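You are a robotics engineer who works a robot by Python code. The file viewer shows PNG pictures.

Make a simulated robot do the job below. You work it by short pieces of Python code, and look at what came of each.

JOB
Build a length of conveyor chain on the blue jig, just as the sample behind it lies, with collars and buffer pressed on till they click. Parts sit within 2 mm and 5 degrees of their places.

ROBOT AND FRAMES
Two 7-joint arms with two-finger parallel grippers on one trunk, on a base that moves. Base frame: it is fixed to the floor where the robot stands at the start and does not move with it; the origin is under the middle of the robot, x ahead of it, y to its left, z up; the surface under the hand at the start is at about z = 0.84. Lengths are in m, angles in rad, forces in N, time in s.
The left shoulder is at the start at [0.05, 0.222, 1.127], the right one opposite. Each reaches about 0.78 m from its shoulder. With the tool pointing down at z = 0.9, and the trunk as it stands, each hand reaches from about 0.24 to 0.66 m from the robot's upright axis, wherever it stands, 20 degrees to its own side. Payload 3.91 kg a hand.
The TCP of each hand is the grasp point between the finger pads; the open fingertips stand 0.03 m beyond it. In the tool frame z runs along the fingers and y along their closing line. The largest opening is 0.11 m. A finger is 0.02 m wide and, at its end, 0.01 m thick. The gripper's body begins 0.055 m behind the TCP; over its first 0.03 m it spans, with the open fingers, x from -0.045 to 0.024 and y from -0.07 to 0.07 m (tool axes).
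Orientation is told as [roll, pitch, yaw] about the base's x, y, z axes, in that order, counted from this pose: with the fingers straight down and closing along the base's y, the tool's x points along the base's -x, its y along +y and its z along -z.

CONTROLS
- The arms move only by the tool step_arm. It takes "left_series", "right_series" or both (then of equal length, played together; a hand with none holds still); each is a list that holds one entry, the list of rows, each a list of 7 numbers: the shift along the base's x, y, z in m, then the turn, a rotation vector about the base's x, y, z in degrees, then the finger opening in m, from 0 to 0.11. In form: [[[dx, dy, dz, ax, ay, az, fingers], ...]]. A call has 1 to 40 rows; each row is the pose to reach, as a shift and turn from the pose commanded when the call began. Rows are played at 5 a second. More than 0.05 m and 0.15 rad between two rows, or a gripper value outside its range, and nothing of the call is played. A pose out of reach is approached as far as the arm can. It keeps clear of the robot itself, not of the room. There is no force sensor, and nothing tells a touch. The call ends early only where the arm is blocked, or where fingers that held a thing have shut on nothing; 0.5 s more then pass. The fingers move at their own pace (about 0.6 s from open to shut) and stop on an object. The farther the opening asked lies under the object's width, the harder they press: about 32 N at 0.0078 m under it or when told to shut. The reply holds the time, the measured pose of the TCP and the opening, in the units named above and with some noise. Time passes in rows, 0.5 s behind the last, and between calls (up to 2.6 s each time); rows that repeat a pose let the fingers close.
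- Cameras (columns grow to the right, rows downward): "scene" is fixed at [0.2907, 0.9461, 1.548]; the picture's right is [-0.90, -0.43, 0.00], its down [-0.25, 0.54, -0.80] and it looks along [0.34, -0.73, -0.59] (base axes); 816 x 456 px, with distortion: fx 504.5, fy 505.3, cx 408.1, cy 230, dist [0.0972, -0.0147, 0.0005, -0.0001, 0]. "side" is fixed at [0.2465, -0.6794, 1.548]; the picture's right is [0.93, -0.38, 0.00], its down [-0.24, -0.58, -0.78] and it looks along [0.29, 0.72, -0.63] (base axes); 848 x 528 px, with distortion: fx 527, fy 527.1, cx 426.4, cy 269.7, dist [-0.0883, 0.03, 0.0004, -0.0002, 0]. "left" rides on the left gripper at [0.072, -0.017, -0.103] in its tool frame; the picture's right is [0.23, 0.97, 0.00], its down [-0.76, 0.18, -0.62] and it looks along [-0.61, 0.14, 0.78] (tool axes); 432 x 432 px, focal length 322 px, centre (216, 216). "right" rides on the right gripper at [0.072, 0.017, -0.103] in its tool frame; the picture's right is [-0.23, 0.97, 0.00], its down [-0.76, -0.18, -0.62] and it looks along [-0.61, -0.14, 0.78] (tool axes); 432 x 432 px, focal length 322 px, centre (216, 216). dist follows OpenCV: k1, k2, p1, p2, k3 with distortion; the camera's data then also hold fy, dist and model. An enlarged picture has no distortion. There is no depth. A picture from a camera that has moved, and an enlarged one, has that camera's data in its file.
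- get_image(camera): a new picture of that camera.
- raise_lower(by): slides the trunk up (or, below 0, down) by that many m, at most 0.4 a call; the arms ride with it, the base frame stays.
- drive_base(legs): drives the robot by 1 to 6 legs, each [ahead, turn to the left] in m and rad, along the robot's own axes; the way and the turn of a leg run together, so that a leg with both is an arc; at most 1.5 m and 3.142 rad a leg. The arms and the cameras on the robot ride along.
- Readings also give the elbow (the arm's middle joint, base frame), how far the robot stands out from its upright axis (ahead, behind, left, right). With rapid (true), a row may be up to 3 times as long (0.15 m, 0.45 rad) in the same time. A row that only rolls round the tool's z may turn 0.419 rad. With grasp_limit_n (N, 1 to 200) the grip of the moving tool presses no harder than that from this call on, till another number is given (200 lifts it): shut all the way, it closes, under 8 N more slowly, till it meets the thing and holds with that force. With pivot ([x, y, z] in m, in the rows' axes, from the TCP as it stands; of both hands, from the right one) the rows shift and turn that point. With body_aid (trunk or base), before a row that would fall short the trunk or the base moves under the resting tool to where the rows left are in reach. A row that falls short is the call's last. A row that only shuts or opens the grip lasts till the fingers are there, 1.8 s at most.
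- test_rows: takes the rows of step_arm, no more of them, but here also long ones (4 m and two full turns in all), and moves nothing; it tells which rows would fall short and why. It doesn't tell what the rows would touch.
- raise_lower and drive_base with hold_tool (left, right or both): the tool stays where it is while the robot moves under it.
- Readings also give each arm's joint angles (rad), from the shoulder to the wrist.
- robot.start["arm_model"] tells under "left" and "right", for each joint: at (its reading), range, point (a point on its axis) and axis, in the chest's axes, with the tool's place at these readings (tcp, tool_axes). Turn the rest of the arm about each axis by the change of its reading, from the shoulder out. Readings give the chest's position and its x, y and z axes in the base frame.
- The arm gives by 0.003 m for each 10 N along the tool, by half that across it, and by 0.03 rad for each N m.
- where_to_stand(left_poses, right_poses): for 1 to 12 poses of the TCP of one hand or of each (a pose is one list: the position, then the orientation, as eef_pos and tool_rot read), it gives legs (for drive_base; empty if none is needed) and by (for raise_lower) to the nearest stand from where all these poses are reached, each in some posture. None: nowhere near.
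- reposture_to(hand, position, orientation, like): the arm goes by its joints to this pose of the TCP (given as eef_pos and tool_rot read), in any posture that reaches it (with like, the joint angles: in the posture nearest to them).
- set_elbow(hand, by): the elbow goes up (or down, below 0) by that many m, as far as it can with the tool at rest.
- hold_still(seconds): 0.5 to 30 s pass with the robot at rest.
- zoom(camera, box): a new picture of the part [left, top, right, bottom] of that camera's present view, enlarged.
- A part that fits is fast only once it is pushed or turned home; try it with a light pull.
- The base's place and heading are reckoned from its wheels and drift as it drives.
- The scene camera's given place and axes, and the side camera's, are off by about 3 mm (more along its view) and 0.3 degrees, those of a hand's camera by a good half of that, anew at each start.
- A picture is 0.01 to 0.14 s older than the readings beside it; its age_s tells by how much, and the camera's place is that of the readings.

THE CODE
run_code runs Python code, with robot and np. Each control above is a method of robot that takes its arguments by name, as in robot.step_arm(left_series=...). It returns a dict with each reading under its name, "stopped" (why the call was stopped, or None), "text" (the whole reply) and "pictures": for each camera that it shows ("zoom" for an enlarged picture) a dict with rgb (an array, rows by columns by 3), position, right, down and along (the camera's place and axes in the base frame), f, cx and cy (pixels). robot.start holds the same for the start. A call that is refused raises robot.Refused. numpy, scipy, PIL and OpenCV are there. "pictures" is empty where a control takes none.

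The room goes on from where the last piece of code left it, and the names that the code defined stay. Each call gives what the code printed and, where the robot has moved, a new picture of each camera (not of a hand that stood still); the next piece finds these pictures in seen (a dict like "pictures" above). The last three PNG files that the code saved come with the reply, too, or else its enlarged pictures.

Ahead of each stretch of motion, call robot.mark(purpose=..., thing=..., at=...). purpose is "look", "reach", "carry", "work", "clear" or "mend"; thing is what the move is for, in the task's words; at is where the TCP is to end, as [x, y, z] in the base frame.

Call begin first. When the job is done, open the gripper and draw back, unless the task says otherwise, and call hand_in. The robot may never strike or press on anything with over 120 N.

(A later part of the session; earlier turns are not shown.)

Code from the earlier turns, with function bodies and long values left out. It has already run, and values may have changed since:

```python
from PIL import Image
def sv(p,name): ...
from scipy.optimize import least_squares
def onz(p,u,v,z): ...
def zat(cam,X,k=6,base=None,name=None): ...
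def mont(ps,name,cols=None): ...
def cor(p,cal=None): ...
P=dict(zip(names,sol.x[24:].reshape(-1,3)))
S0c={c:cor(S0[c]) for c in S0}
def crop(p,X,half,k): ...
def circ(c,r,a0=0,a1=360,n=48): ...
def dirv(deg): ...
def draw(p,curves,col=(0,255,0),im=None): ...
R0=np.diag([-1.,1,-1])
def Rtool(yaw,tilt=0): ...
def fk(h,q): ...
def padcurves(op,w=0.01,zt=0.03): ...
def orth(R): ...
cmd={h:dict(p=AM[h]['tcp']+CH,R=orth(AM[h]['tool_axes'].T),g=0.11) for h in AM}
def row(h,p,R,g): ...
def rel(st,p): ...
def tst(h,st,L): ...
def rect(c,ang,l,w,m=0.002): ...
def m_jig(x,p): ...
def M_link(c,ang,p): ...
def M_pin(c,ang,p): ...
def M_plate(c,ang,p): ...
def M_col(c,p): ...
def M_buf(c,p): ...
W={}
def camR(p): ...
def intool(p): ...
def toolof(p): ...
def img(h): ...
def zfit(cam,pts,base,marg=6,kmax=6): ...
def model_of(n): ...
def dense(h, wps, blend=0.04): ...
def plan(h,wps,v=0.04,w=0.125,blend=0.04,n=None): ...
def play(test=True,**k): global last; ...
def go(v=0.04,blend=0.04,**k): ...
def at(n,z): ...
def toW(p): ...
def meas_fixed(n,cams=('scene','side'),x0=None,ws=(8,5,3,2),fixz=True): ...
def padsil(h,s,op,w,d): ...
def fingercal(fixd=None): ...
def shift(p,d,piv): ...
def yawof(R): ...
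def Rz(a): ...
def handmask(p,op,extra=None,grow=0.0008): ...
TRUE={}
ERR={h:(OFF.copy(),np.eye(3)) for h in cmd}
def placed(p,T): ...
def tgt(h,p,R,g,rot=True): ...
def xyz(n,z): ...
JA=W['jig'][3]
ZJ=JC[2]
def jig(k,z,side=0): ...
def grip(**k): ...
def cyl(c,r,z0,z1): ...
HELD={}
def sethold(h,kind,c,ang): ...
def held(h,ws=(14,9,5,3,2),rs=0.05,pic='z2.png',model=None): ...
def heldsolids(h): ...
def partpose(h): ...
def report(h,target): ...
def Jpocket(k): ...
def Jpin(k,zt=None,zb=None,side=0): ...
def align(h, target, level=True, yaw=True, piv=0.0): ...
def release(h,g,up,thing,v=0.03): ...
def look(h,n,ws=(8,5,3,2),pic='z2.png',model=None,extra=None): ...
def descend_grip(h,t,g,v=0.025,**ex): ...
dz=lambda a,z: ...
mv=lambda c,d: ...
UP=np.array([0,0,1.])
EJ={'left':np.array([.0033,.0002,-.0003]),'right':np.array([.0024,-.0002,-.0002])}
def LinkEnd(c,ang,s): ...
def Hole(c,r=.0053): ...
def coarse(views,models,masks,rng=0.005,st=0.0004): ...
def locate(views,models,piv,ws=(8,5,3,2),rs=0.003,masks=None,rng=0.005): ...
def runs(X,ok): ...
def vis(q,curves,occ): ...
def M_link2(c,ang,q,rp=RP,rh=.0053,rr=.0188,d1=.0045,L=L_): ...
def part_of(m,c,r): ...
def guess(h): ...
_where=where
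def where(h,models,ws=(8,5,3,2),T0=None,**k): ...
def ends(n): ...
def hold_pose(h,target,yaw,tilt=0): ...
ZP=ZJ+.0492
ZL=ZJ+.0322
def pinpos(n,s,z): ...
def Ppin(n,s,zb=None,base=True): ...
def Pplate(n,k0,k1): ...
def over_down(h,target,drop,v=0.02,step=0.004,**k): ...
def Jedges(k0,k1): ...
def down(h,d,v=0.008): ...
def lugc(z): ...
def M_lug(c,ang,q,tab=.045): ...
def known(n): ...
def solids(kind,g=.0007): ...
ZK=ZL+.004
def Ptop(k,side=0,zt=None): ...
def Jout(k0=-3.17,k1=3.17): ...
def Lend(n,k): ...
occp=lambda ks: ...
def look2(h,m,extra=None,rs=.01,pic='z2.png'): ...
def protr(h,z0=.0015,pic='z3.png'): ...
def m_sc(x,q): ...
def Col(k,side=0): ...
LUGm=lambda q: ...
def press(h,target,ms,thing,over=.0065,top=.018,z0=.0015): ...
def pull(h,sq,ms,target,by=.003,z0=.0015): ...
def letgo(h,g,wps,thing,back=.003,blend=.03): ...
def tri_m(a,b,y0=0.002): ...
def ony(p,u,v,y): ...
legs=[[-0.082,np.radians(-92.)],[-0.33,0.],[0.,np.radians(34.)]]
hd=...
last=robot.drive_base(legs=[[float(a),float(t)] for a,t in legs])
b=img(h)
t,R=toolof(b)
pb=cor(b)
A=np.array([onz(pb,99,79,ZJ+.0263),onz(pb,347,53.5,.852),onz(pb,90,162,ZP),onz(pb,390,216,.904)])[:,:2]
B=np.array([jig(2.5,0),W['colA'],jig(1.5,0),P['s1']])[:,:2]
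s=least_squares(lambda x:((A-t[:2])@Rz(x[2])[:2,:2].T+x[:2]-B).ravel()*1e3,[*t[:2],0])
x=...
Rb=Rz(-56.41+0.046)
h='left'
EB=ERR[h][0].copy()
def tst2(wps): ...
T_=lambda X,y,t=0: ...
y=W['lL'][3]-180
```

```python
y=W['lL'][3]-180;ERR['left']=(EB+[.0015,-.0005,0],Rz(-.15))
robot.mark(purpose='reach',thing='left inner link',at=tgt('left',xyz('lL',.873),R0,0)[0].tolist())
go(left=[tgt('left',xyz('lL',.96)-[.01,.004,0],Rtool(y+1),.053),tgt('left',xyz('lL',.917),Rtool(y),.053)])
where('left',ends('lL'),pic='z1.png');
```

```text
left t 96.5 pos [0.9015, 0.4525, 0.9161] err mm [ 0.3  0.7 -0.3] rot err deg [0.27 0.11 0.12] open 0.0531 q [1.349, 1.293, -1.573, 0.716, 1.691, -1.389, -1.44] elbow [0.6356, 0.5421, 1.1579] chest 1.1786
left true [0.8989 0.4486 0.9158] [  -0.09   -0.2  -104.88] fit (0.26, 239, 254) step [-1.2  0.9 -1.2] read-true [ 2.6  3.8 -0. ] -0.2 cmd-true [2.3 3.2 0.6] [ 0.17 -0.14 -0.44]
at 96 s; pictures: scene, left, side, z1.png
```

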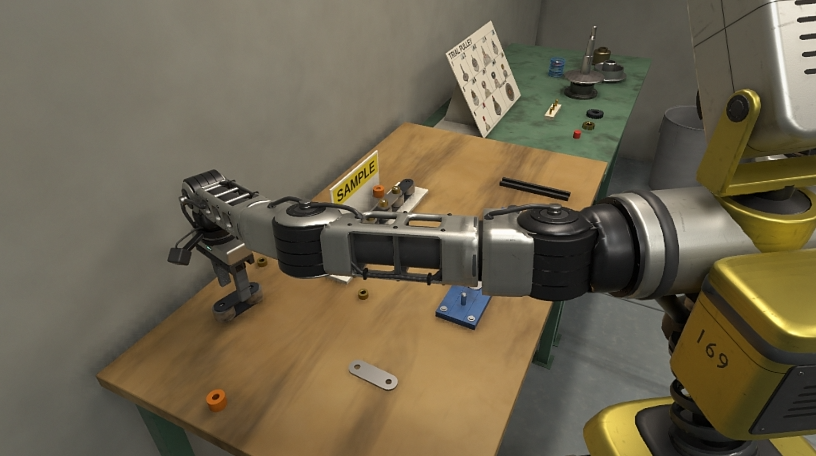

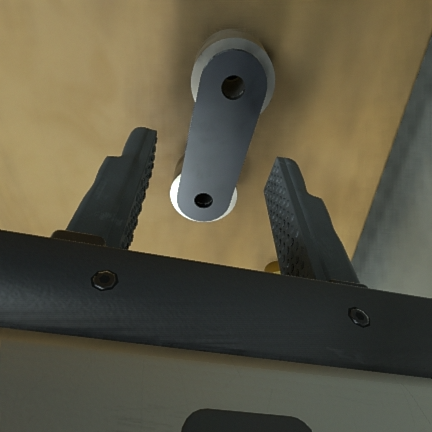

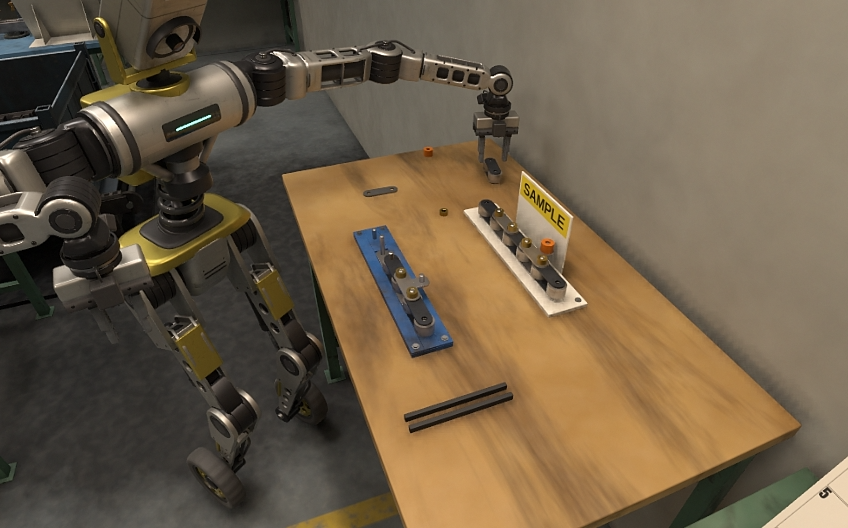

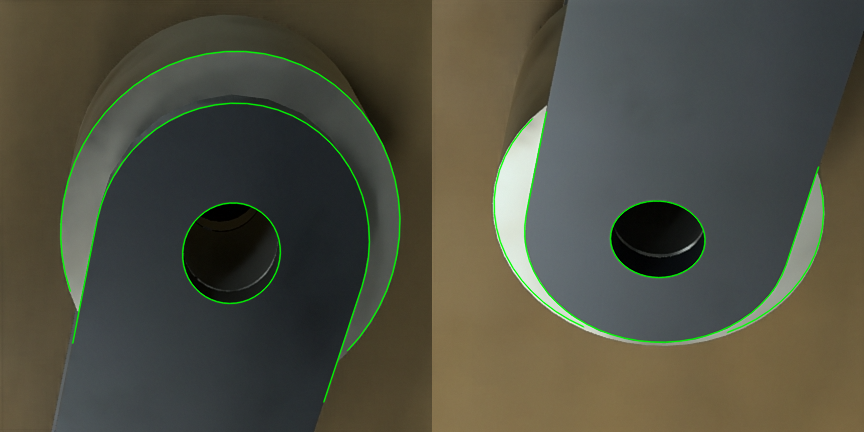

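```python
descend_grip('left',tgt('left',xyz('lL',.8725),Rtool(y),.053),0.02)
TRUE['left']=guess('left');sethold('left','link',W['lL'][:3],W['lL'][3]);held('left',ws=(8,5,3,2),rs=.004,pic=None)
assert .028<last['left_opening']<.031
ERR['left']=(EB,Rz(-.35))
robot.mark(purpose='carry',thing='left inner link',at=hold_pose('left',jig(2,ZL),JA-180)[0].tolist())
c=cmd['left'];e=hold_pose('left',jig(2,ZP+.032+.010,.045),JA-180)
go(left=[(np.r_[c['p'][:2]-[.008,.004],e[0][2]+.005],c['R'],c['g']),e],blend=.05)
held('left',ws=(5,3,2),rs=0.004,pic='z3.png')
where('left',[Ppin('pL',1),Jpin(2.5),Jout(1,3.174)],extra=heldsolids('left'));report('left',jig(2,ZL))
c,R=partpose('left');p=cor(zat('side',c-[.02,0,.03],base=S0c['side']));q=crop(p,c-[.02,0,.03],180,2.5);Image.fromarray(draw(q,M_link2(c,JA,q)+Ppin('pL',1)(q)+Jpin(2.5)(q))).save('z2.png')
```

```text
left t 98.6 pos [0.9031, 0.4516, 0.8741] err mm [0.7 0.7 1. ] rot err deg [0.21 0.12 0.07] open 0.0297 q [1.223, 1.215, -1.557, 0.592, 1.765, -1.302, -1.51] elbow [0.6346, 0.5248, 1.139] chest 1.1788
left held link [ 0.38 -0.14  1.14] moved [ 0.15 -0.38  1.56] [ 0.02  0.02 -0.06] (0.23, 141, 270)
left t 101.7 pos [0.5506, 0.2397, 0.947] err mm [0.6 0.7 0.8] rot err deg [ 0.12  0.11 -0.22] open 0.0298 q [1.492, 1.199, -1.628, 2.159, 1.477, -1.48, 0.353] elbow [0.6394, 0.5142, 1.1651] chest 1.1762
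left held link [ 0.3  -0.18  1.24] moved [0.04 0.08 0.1 ] [ 0.05 -0.01 -0.01] (0.06, 139, 270)
left true [0.5526 0.2347 0.9479] [ -0.1    0.12 -91.34] fit (0.28, 216, 360) step [2.2 0.4 1.1] read-true [-2.   5.9 -1.2] -0.26 cmd-true [-2.5  4.3 -1.7] [-0.12 -0.1  -0.11]
part - target: across 47.13 along 0.36 up 60.04 mm; axis up [ 0.01 -0.25] yaw -0.18
at 102 s; pictures: scene, left, side, z3.png, z1.png, z2.png
```

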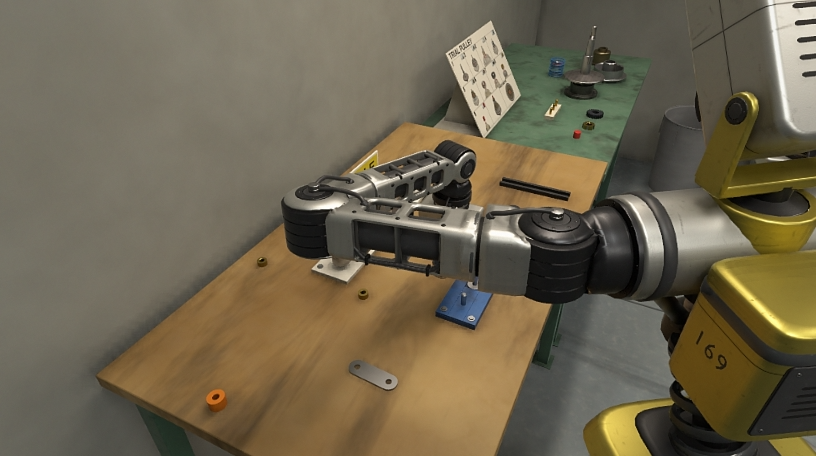

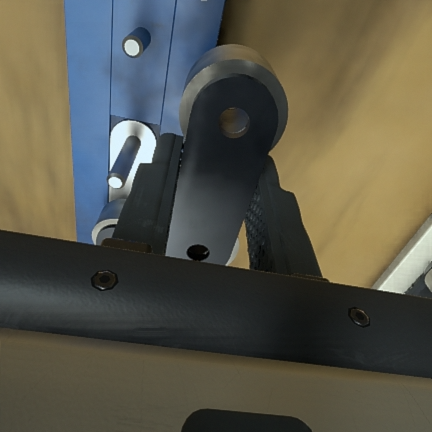

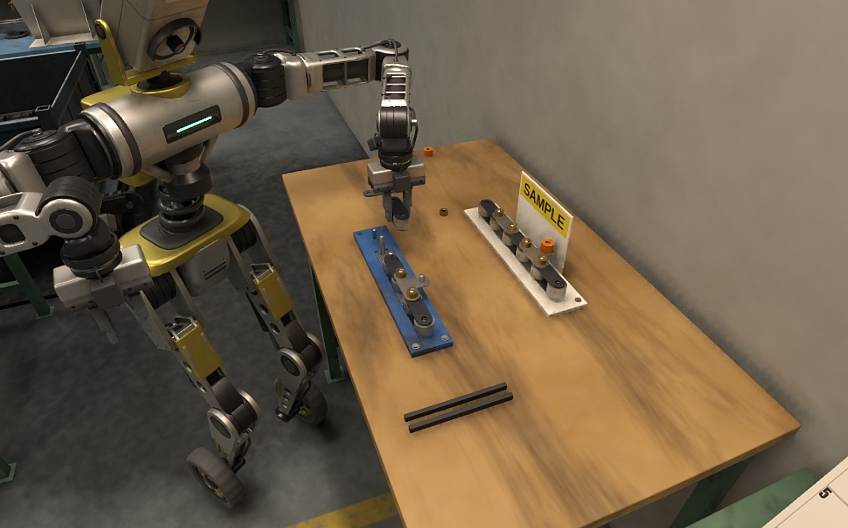

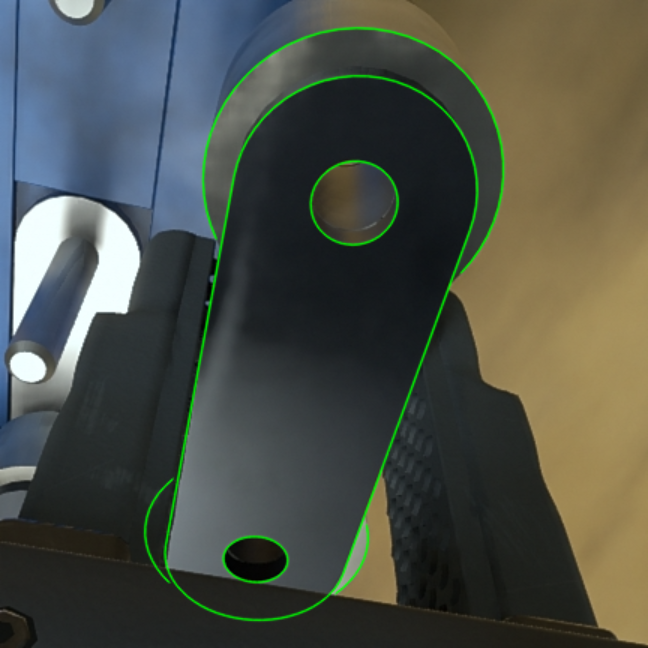

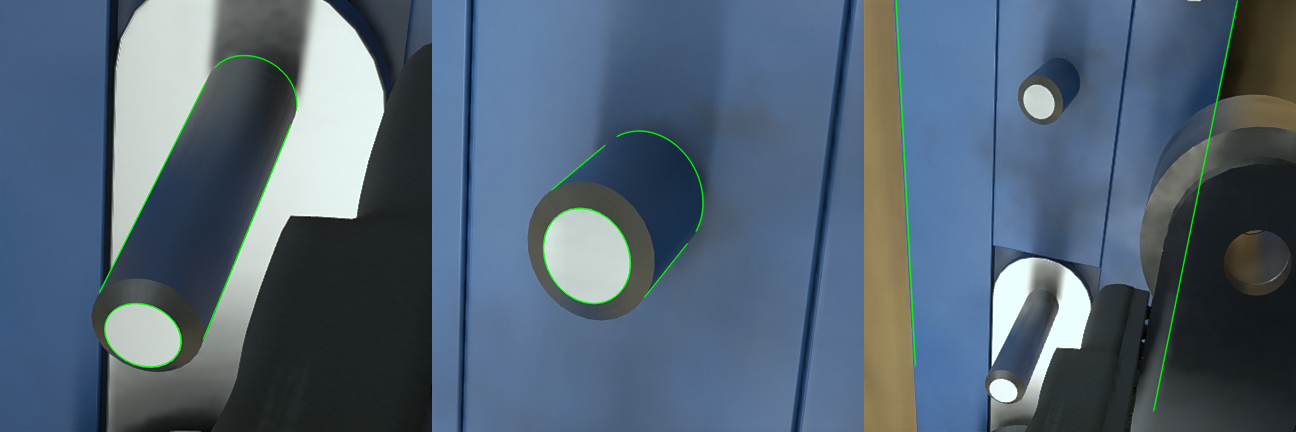

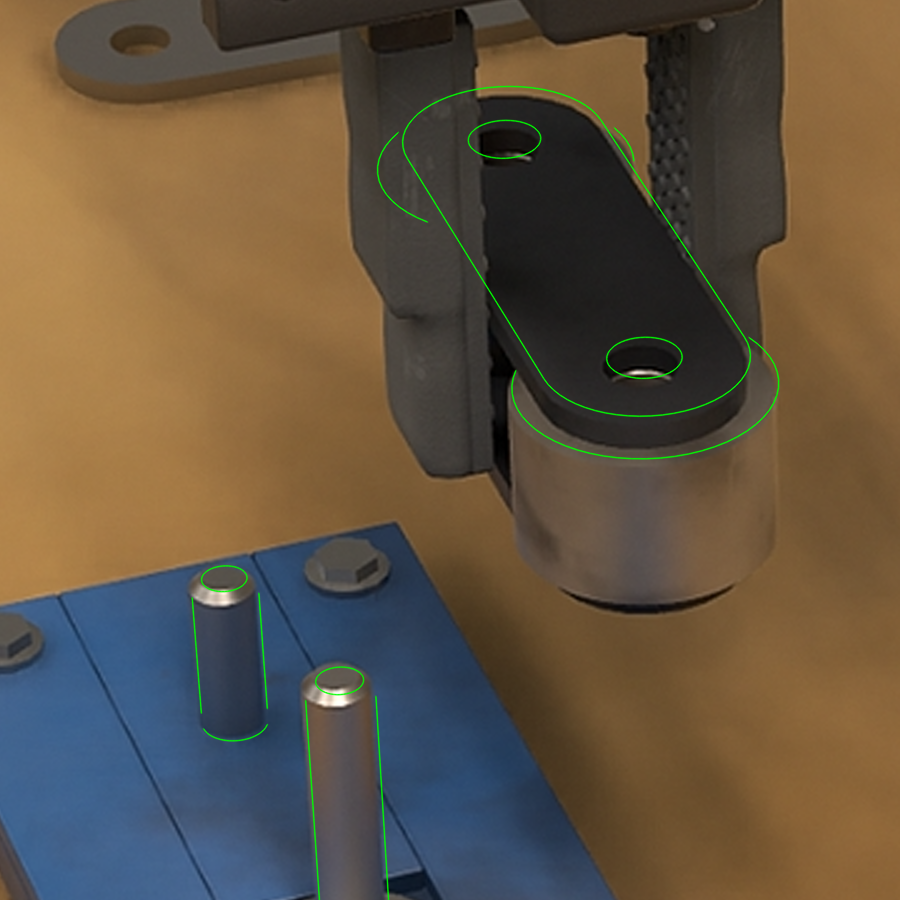

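```python
EJ['left']=ERR['left'][0].copy()
r=over_down('left',jig(2,ZP+.032+.007,-.0001),.014,level=False)
e=(r['left_eef_pos'][2]-cmd['left']['p'][2])*1e3
if e<3.2:
    e=down('left',.023)
    if e<3.2: down('left',.0185)
held('left',ws=(5,3,2),rs=0.004,pic='z3.png')
sv(zat('side',jig(1.5,.88),k=5,base=S0c['side']),'z2.png')
```

```text
left t 103.9 pos [0.5047, 0.2417, 0.9275] err mm [ 1.9  2.2 -0.6] rot err deg [ 0.18  0.17 -0.51] open 0.0298 q [1.433, 1.127, -1.648, 2.264, 1.401, -1.456, 0.532] elbow [0.6422, 0.4942, 1.155] chest 1.1761
left t 105.1 pos [0.5039, 0.2422, 0.9054] err mm [1.1 2.7 0.3] rot err deg [ 0.35  0.39 -0.28] open 0.0298 q [1.421, 1.112, -1.714, 2.238, 1.353, -1.398, 0.536] elbow [0.6417, 0.4884, 1.1503] chest 1.1758
left t 106.3 pos [0.5044, 0.2411, 0.8879] err mm [1.6 1.6 1.3] rot err deg [ 0.18  0.22 -0.28] open 0.0298 q [1.377, 1.103, -1.733, 2.22, 1.297, -1.361, 0.539] elbow [0.6412, 0.4866, 1.1428] chest 1.1759
left held link [ 0.29 -0.17  1.25] moved [-0.01  0.01  0.01] [-0.12  0.03 -0.03] (0.23, 140, 270)
at 106 s; pictures: scene, left, side, z3.png, z2.png
```

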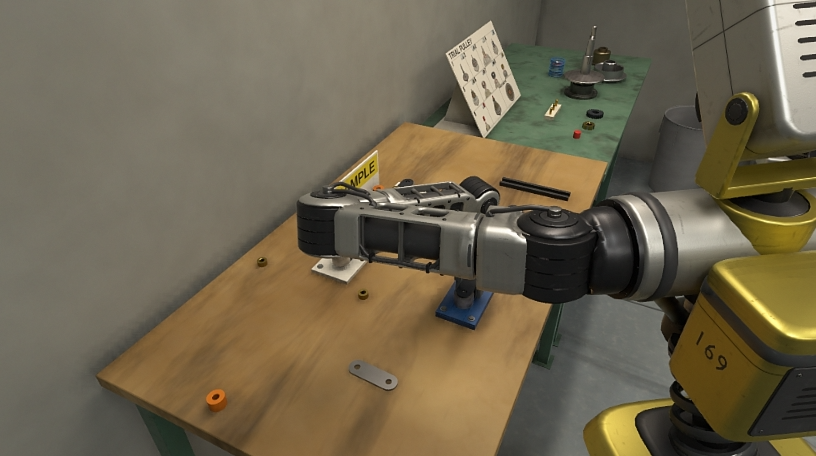

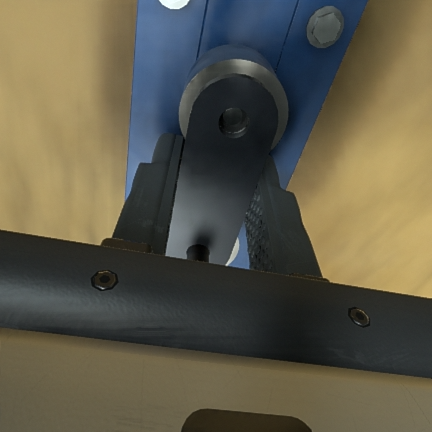

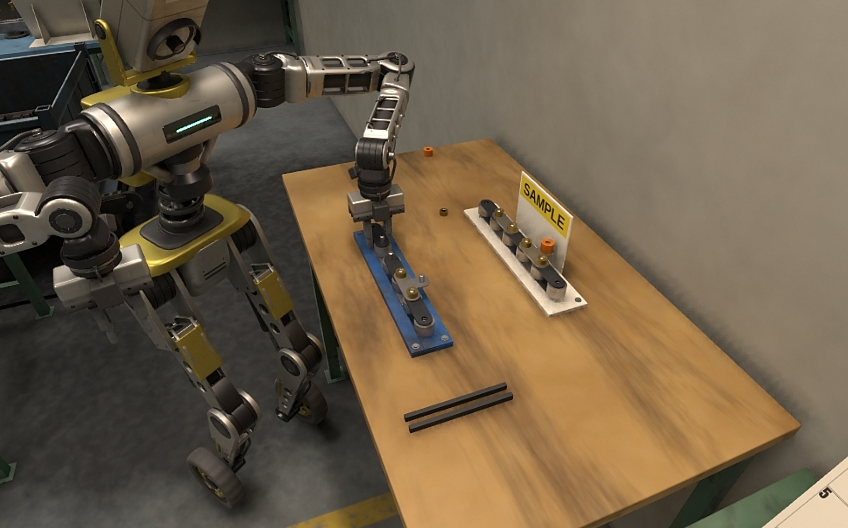

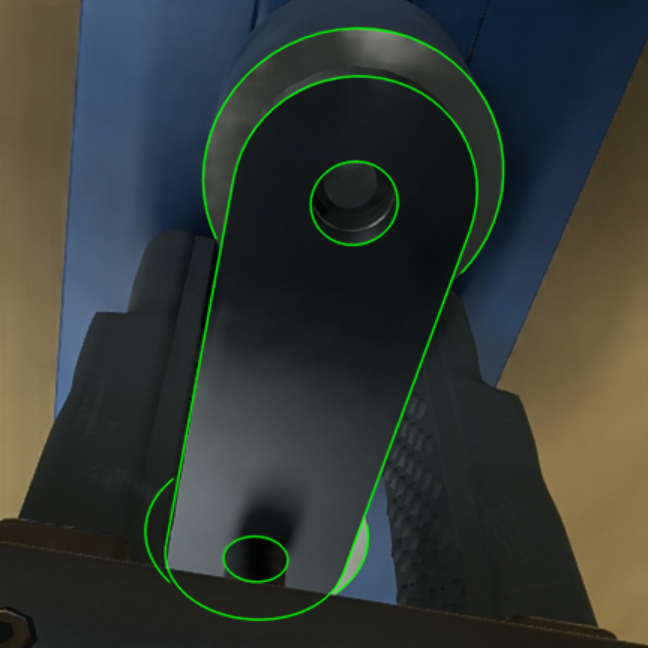

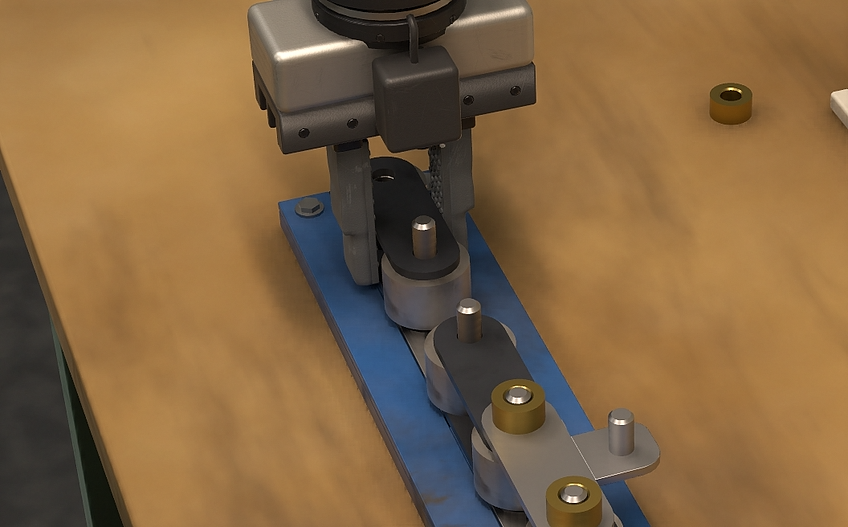

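```python
release('left',.05,.06,'left inner link')
W['lL']=np.r_[jig(2,ZL),JA]
y=W['plate'][3];ERR['left']=(np.array([-.0015,.004,-.001]),Rz(-.1))
robot.mark(purpose='reach',thing='plain top plate',at=tgt('left',xyz('plate',.871),R0,0)[0].tolist())
go(left=[tgt('left',[.585,.36,.945],Rtool(-45),.046),tgt('left',xyz('plate',.925),Rtool(y-2),.046),tgt('left',xyz('plate',.888),Rtool(y),.046)],blend=.06)
where('left',ends('plate'),pic='z1.png');
T=TRUE['left'];ims=[]
for cam in('scene','side'):
    p=cor(zat(cam,xyz('plate',.855),base=S0c[cam]));q=crop(p,xyz('plate',.855),130,3);ims.append(draw(q,[c@T[1].T+T[0] for c in padcurves(last['left_opening']+.0017,.0098)]))
mont(ims,'z2.png')
```

```text
left t 108.5 pos [0.5053, 0.2403, 0.9454] err mm [ 2.5  0.8 -1.2] rot err deg [ 0.18  0.22 -0.28] open 0.0503 q [1.484, 1.131, -1.632, 2.271, 1.456, -1.489, 0.532] elbow [0.6416, 0.4908, 1.1628] chest 1.1759
left t 111.9 pos [0.5896, 0.4844, 0.8871] err mm [2.4 1.1 0.1] rot err deg [-0.22  0.19 -0.34] open 0.047 q [1.389, 2.11, -1.888, 2.339, 1.302, -1.168, 1.182] elbow [0.4897, 0.7299, 1.1929] chest 1.1758
left true [0.5889 0.4777 0.8878] [-0.07  0.04 -3.83] fit (0.25, 180, 180) step [ 0.2 -1.5 -0.2] read-true [0.2 6.1 0. ] -0.23 cmd-true [-1.7  5.5 -0.8] [ 0.06 -0.05  0.05]
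at 112 s; pictures: scene, left, side, z1.png, z2.png
```

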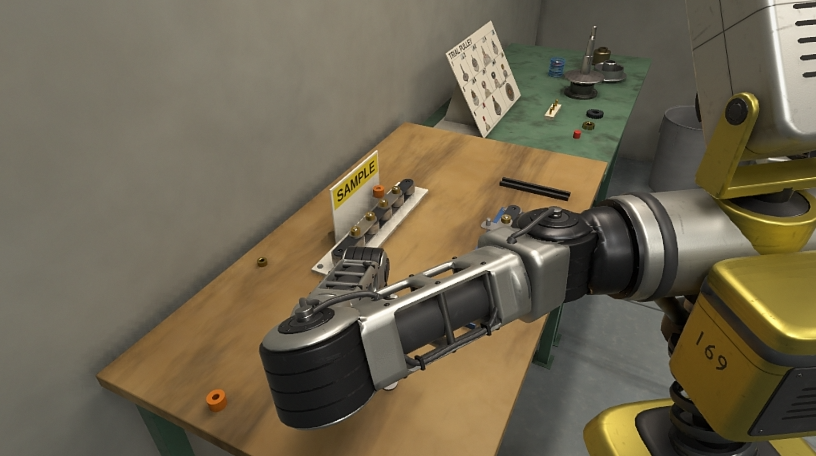

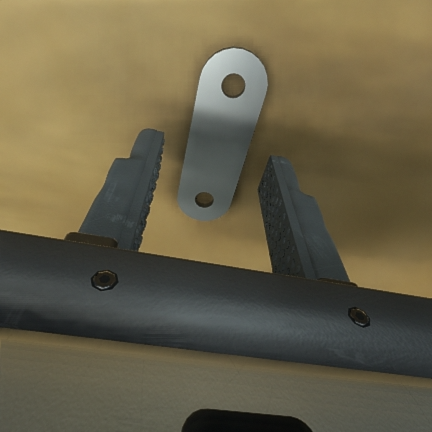

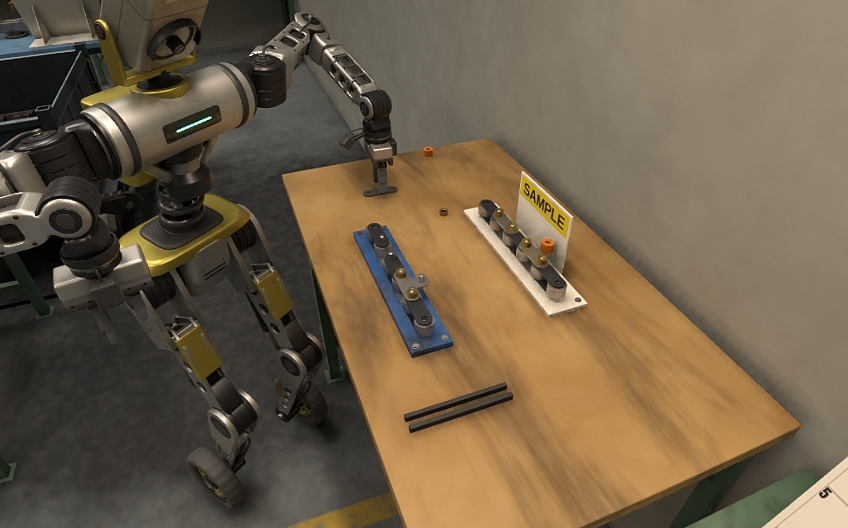

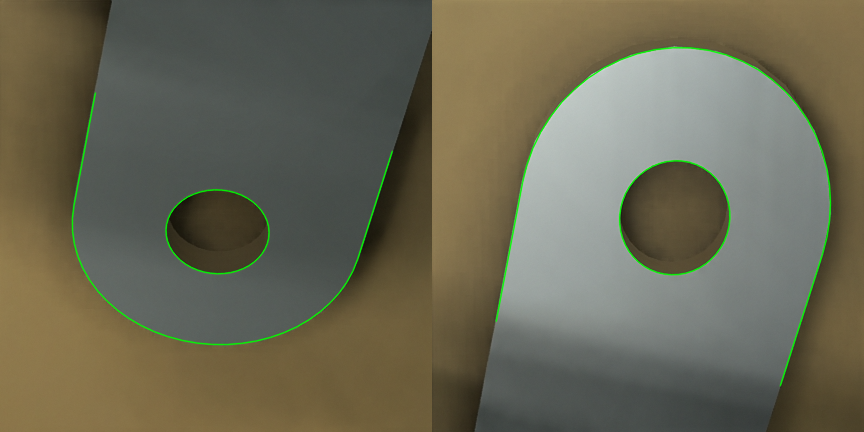

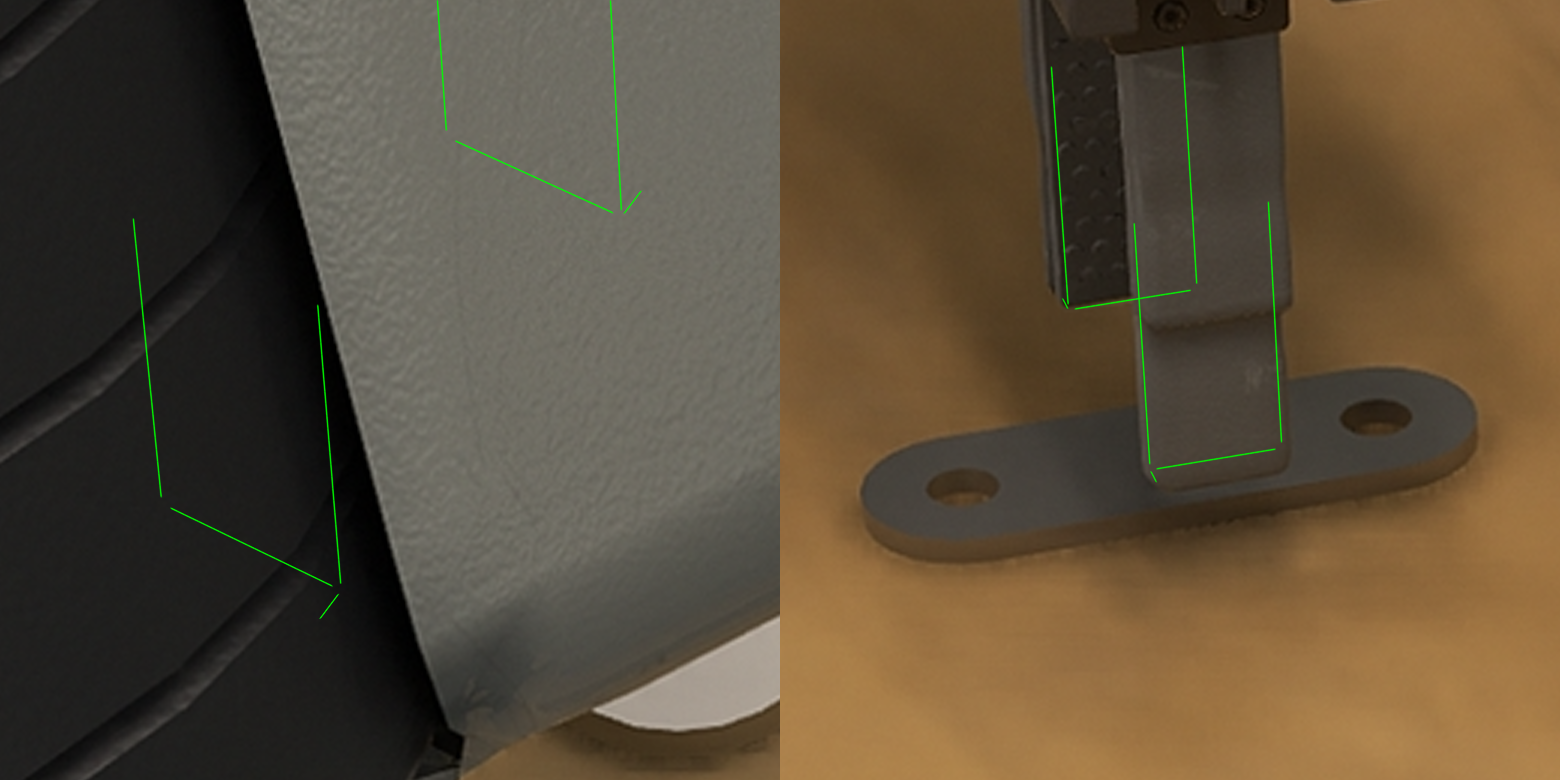

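```python
descend_grip('left',tgt('left',xyz('plate',.8703),Rtool(y),.042),0.02,v=.01)
TRUE['left']=(xyz('plate',.871),Rtool(y));sethold('left','plate',W['plate'][:3],W['plate'][3]);held('left',ws=(8,5,3,2),rs=.02,pic='z2.png')
assert .027<last['left_opening']<.031 and HELD['left'][1][2]<.0272
ERR['left']=(np.array([-.0022,.0042,-.0013]),Rz(-.1))
robot.mark(purpose='carry',thing='plain top plate',at=hold_pose('left',jig(1,ZK),JA-180)[0].tolist())
c=cmd['left'];e=hold_pose('left',jig(1,ZP+.004+.009,.026),JA-180)
go(left=[(c['p']+[.005,-.01,.078],Rz(-5)@c['R'],c['g']),(np.array([.585,.33,.955]),Rtool(-50),c['g']),e],blend=.05)
held('left',ws=(5,3,2),rs=.02,pic='z3.png')
where('left',[Ptop(1.5,-.0002),Lend('lL',1.5),Jout(-1,3)],extra=heldsolids('left'));report('left',jig(1,ZK))
c,R=partpose('left');p=cor(zat('side',c-[.01,0,.01],base=S0c['side']));q=crop(p,c-[.01,0,.01],150,3);Image.fromarray(draw(q,M_plate(c,JA,q)+[circ(jig(k,ZP),.0034) for k in(.5,1.5)])).save('z2.png')
```

```text
left t 113.3 pos [0.589, 0.4854, 0.8709] err mm [2.  0.6 1.4] rot err deg [-0.28  0.19  0.09] open 0.0292 q [1.407, 2.086, -1.97, 2.318, 1.248, -1.124, 1.21] elbow [0.496, 0.7264, 1.192] chest 1.1766
left held plate [-1.03 -0.16 25.37] moved [-0.16 -1.03 -0.63] [ 0.06 -0.03 -0.04] (0.23, 173, 204)
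left t 117.0 pos [0.5305, 0.1796, 0.9411] err mm [2.5 2.1 0.4] rot err deg [-0.06  0.12  0.22] open 0.0292 q [1.473, 0.969, -1.609, 2.016, 1.47, -1.485, 0.449] elbow [0.6394, 0.446, 1.1575] chest 1.1752
left held plate [-1.06 -0.18 25.39] moved [-0.02 -0.03  0.02] [-0.08 -0.05  0.01] (0.23, 171, 204)
left true [0.5293 0.1741 0.9411] [  0.73  -0.06 -90.81] fit (0.25, 212, 311) step [-0.9  0.8 -0.9] read-true [0.9 6.4 0.5] -0.21 cmd-true [-1.3  3.4 -0.4] [ 0.08  0.72 -0.4 ]
part - target: across 25.40 along 0.74 up 25.09 mm; axis up [-0.8  0.1] yaw 0.33
at 117 s; pictures: scene, left, side, z3.png, z1.png, z2.png
```

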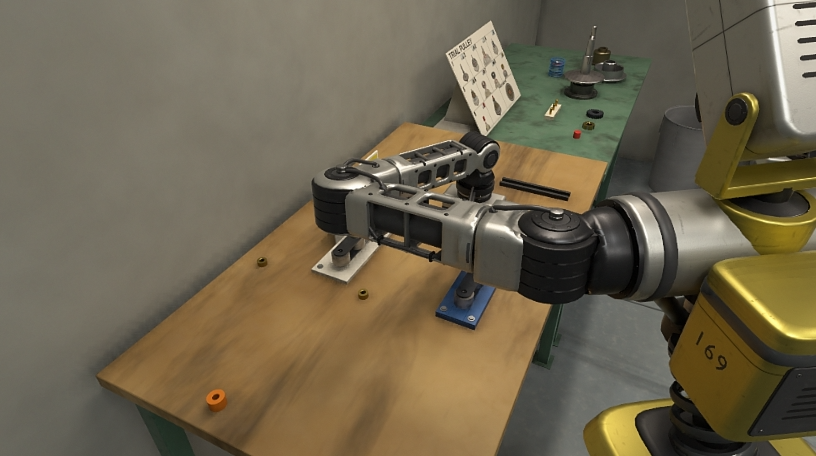

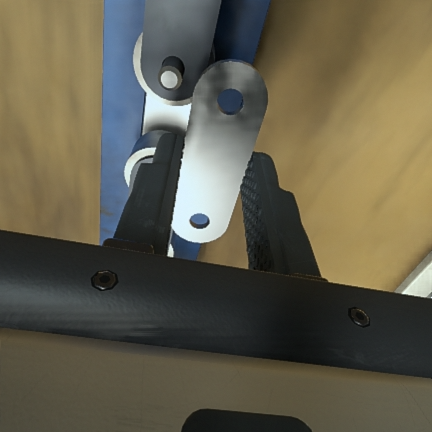

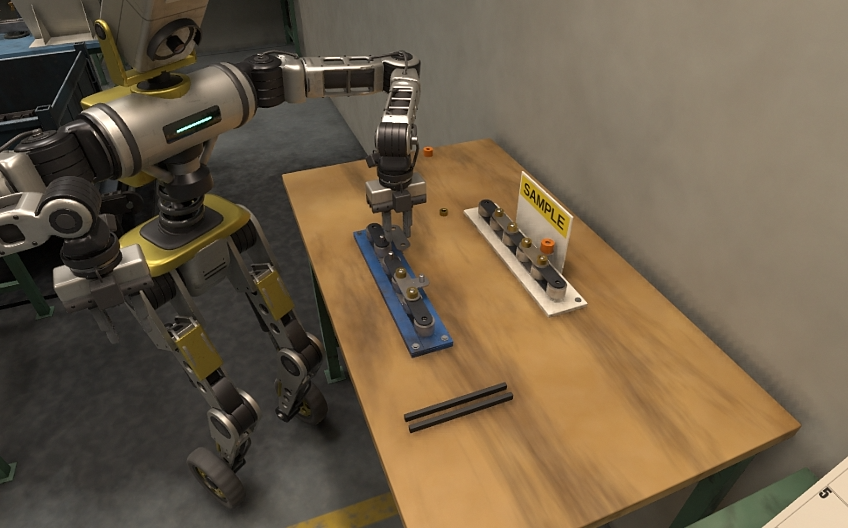

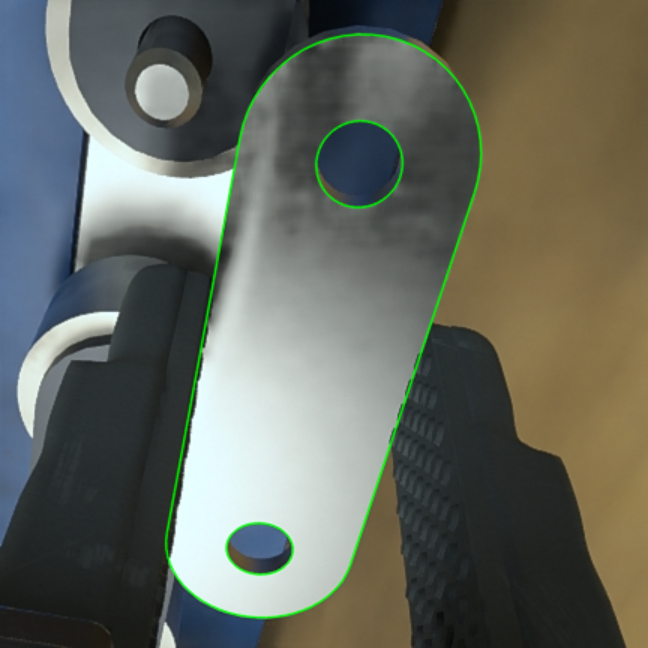

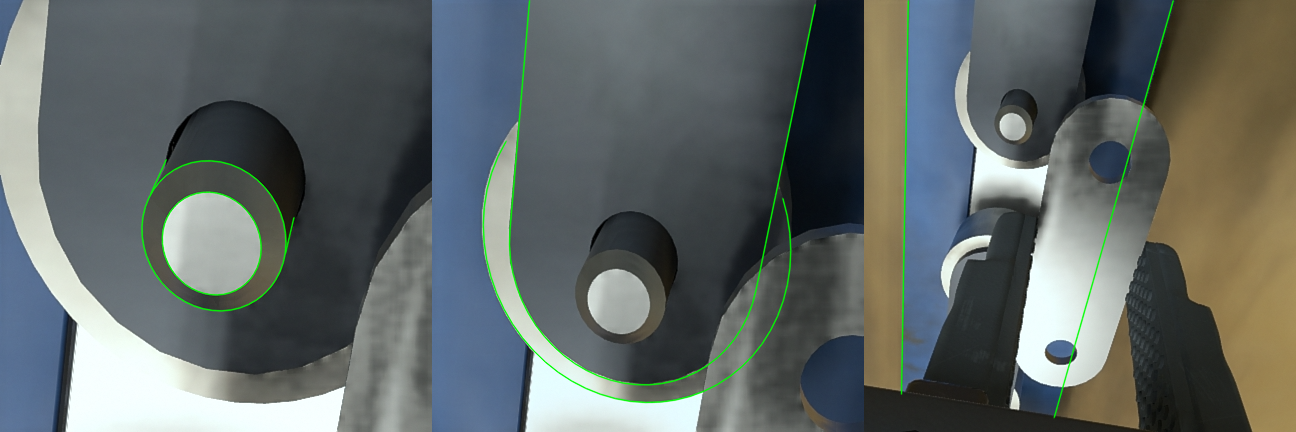

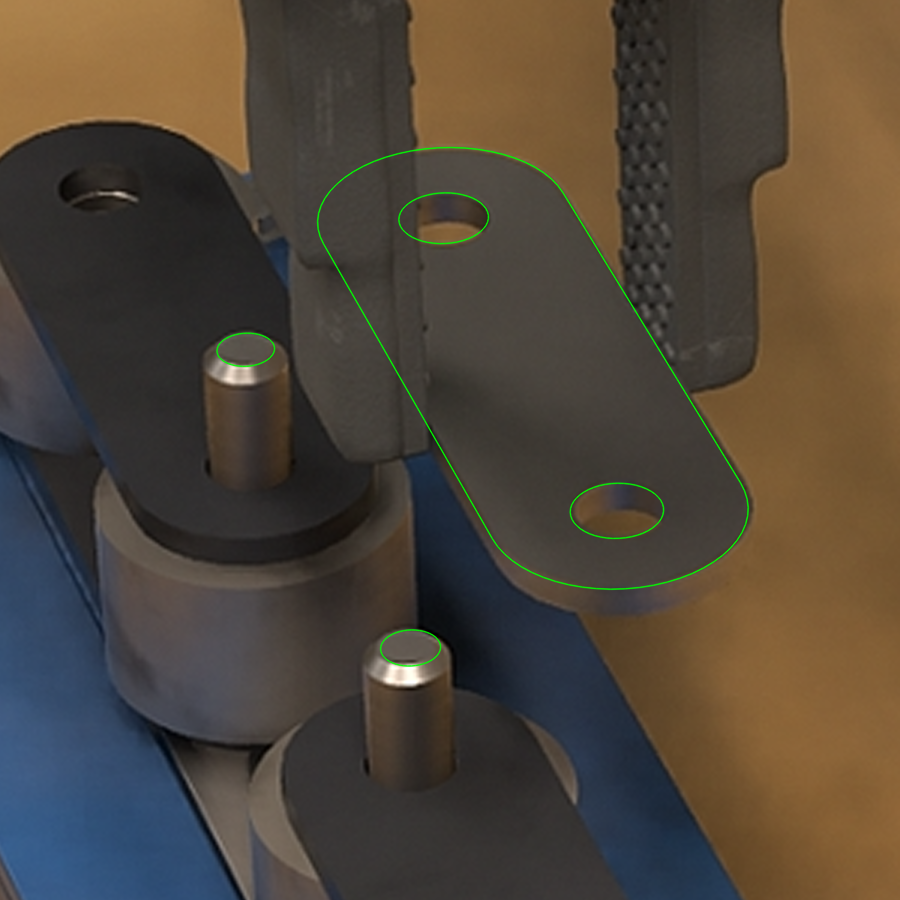

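```python
EJ['left']=(ERR['left'][0]+EJ['left'])/2
r=over_down('left',jig(1,ZP+.004+.006,-.0004),.011,v=.015,level=False)
held('left',ws=(5,3,2),rs=.02,pic='z3.png')
```

```text
left t 118.6 pos [0.5029, 0.1779, 0.9302] err mm [0.7 0.7 2.6] rot err deg [-0.11  0.23 -0.03] open 0.0292 q [1.443, 0.923, -1.616, 2.058, 1.436, -1.473, 0.527] elbow [0.6393, 0.4317, 1.1491] chest 1.176
left held plate [-1.09 -0.15 25.51] moved [ 0.02 -0.03  0.12] [-0.07 -0.19  0.01] (0.24, 170, 204)
at 119 s; pictures: scene, left, side, z3.png
```

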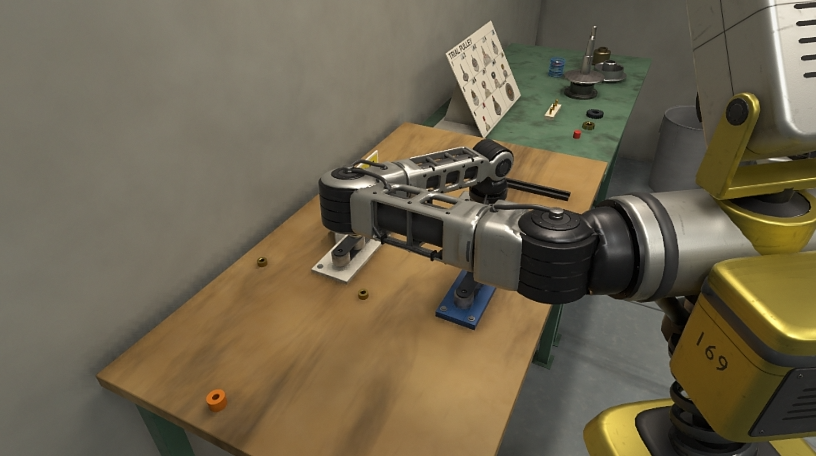

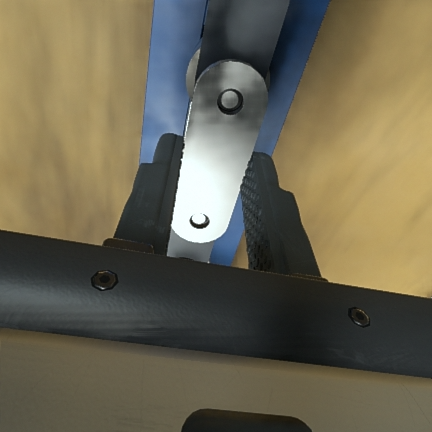

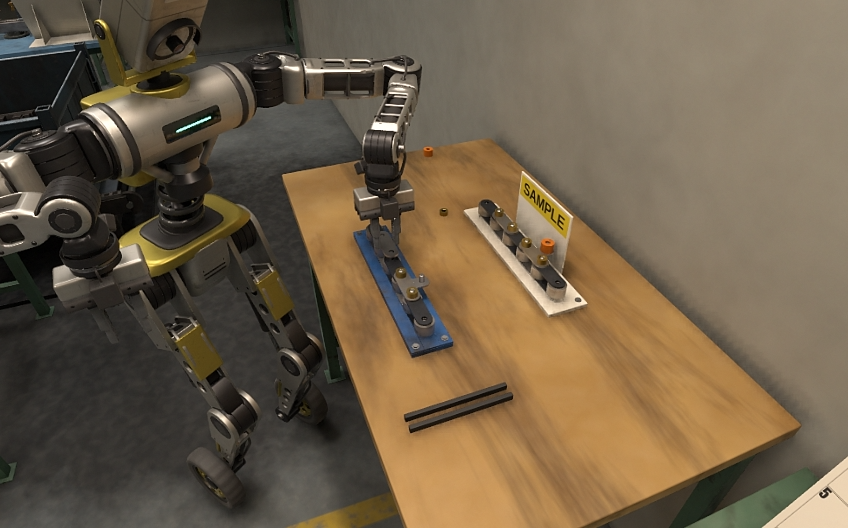

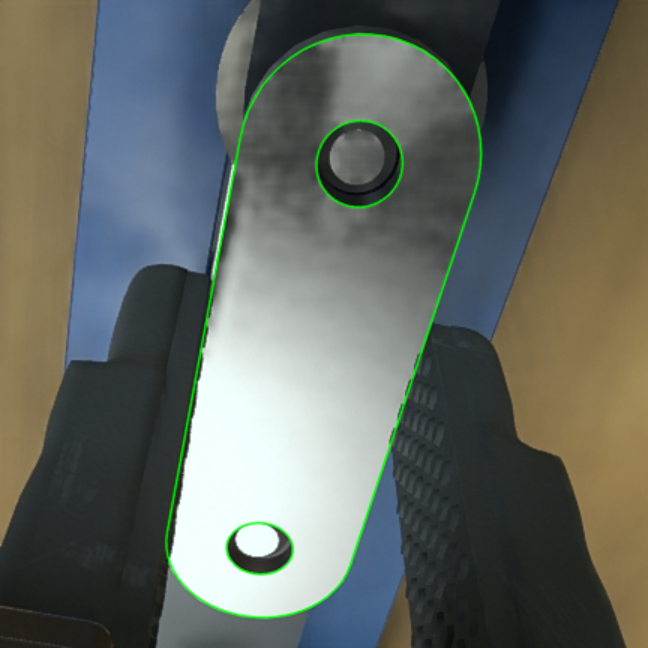

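```python
Tp=lambda k:(lambda q:[circ(jig(k,ZP,-.0002),.0034,n=60)])
e0=ERR['left'][0].copy()
where('left',[Tp(1.5),Tp(.5),Jout(-1,3)],pic='z1.png');report('left',jig(1,ZK))
side_load=(ERR['left'][0]-e0)*[1,1,0];print('side load mm',side_load*1e3)
c=cmd['left'];go(v=.005,left=[mv(c,-side_load*.6-UP*.012)])
held('left',ws=(5,3,2),rs=.02,pic='z3.png')
where('left',[Tp(1.5),Tp(.5),Jout(-1,3)],pic='z1.png');report('left',jig(1,ZK))
sv(zat('side',jig(1,.89),k=6,base=S0c['side']),'z2.png')
```

```text
left true [0.5045 0.172  0.929 ] [  0.22   0.05 -91.11] fit (0.27, 119, 220) step [ 1.  -1.9  1. ] read-true [-0.9  7.3  1.1] -0.5 cmd-true [-2.3  5.2 -1.4] [-0.05  0.23 -0.42]
part - target: across 0.46 along -1.81 up 12.83 mm; axis up [-0.5   0.05] yaw 0.01
side load mm [-1.0173  1.8521 -0.    ]
left t 119.6 pos [0.5029, 0.1787, 0.9155] err mm [ 0.1  2.6 -0.1] rot err deg [ 0.23  0.11 -0.14] open 0.0292 q [1.415, 0.915, -1.632, 2.042, 1.407, -1.452, 0.525] elbow [0.6366, 0.43, 1.1438] chest 1.176
left held plate [-1.05 -0.16 25.41] moved [-0.01  0.04 -0.09] [-0.3  -0.1   0.06] (0.25, 152, 204)
left true [0.5042 0.1734 0.9163] [  0.3    0.12 -91.09] fit (0.23, 144, 220) step [-0.9  2.5 -0.7] read-true [-1.2  5.2  0.5] -0.42 cmd-true [-1.4  2.7 -0.7] [-0.11  0.3  -0.44]
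part - target: across 0.13 along -0.35 up 0.22 mm; axis up [-0.67  0.28] yaw -0.02
at 120 s; pictures: scene, left, side, z3.png, z1.png, z2.png
```

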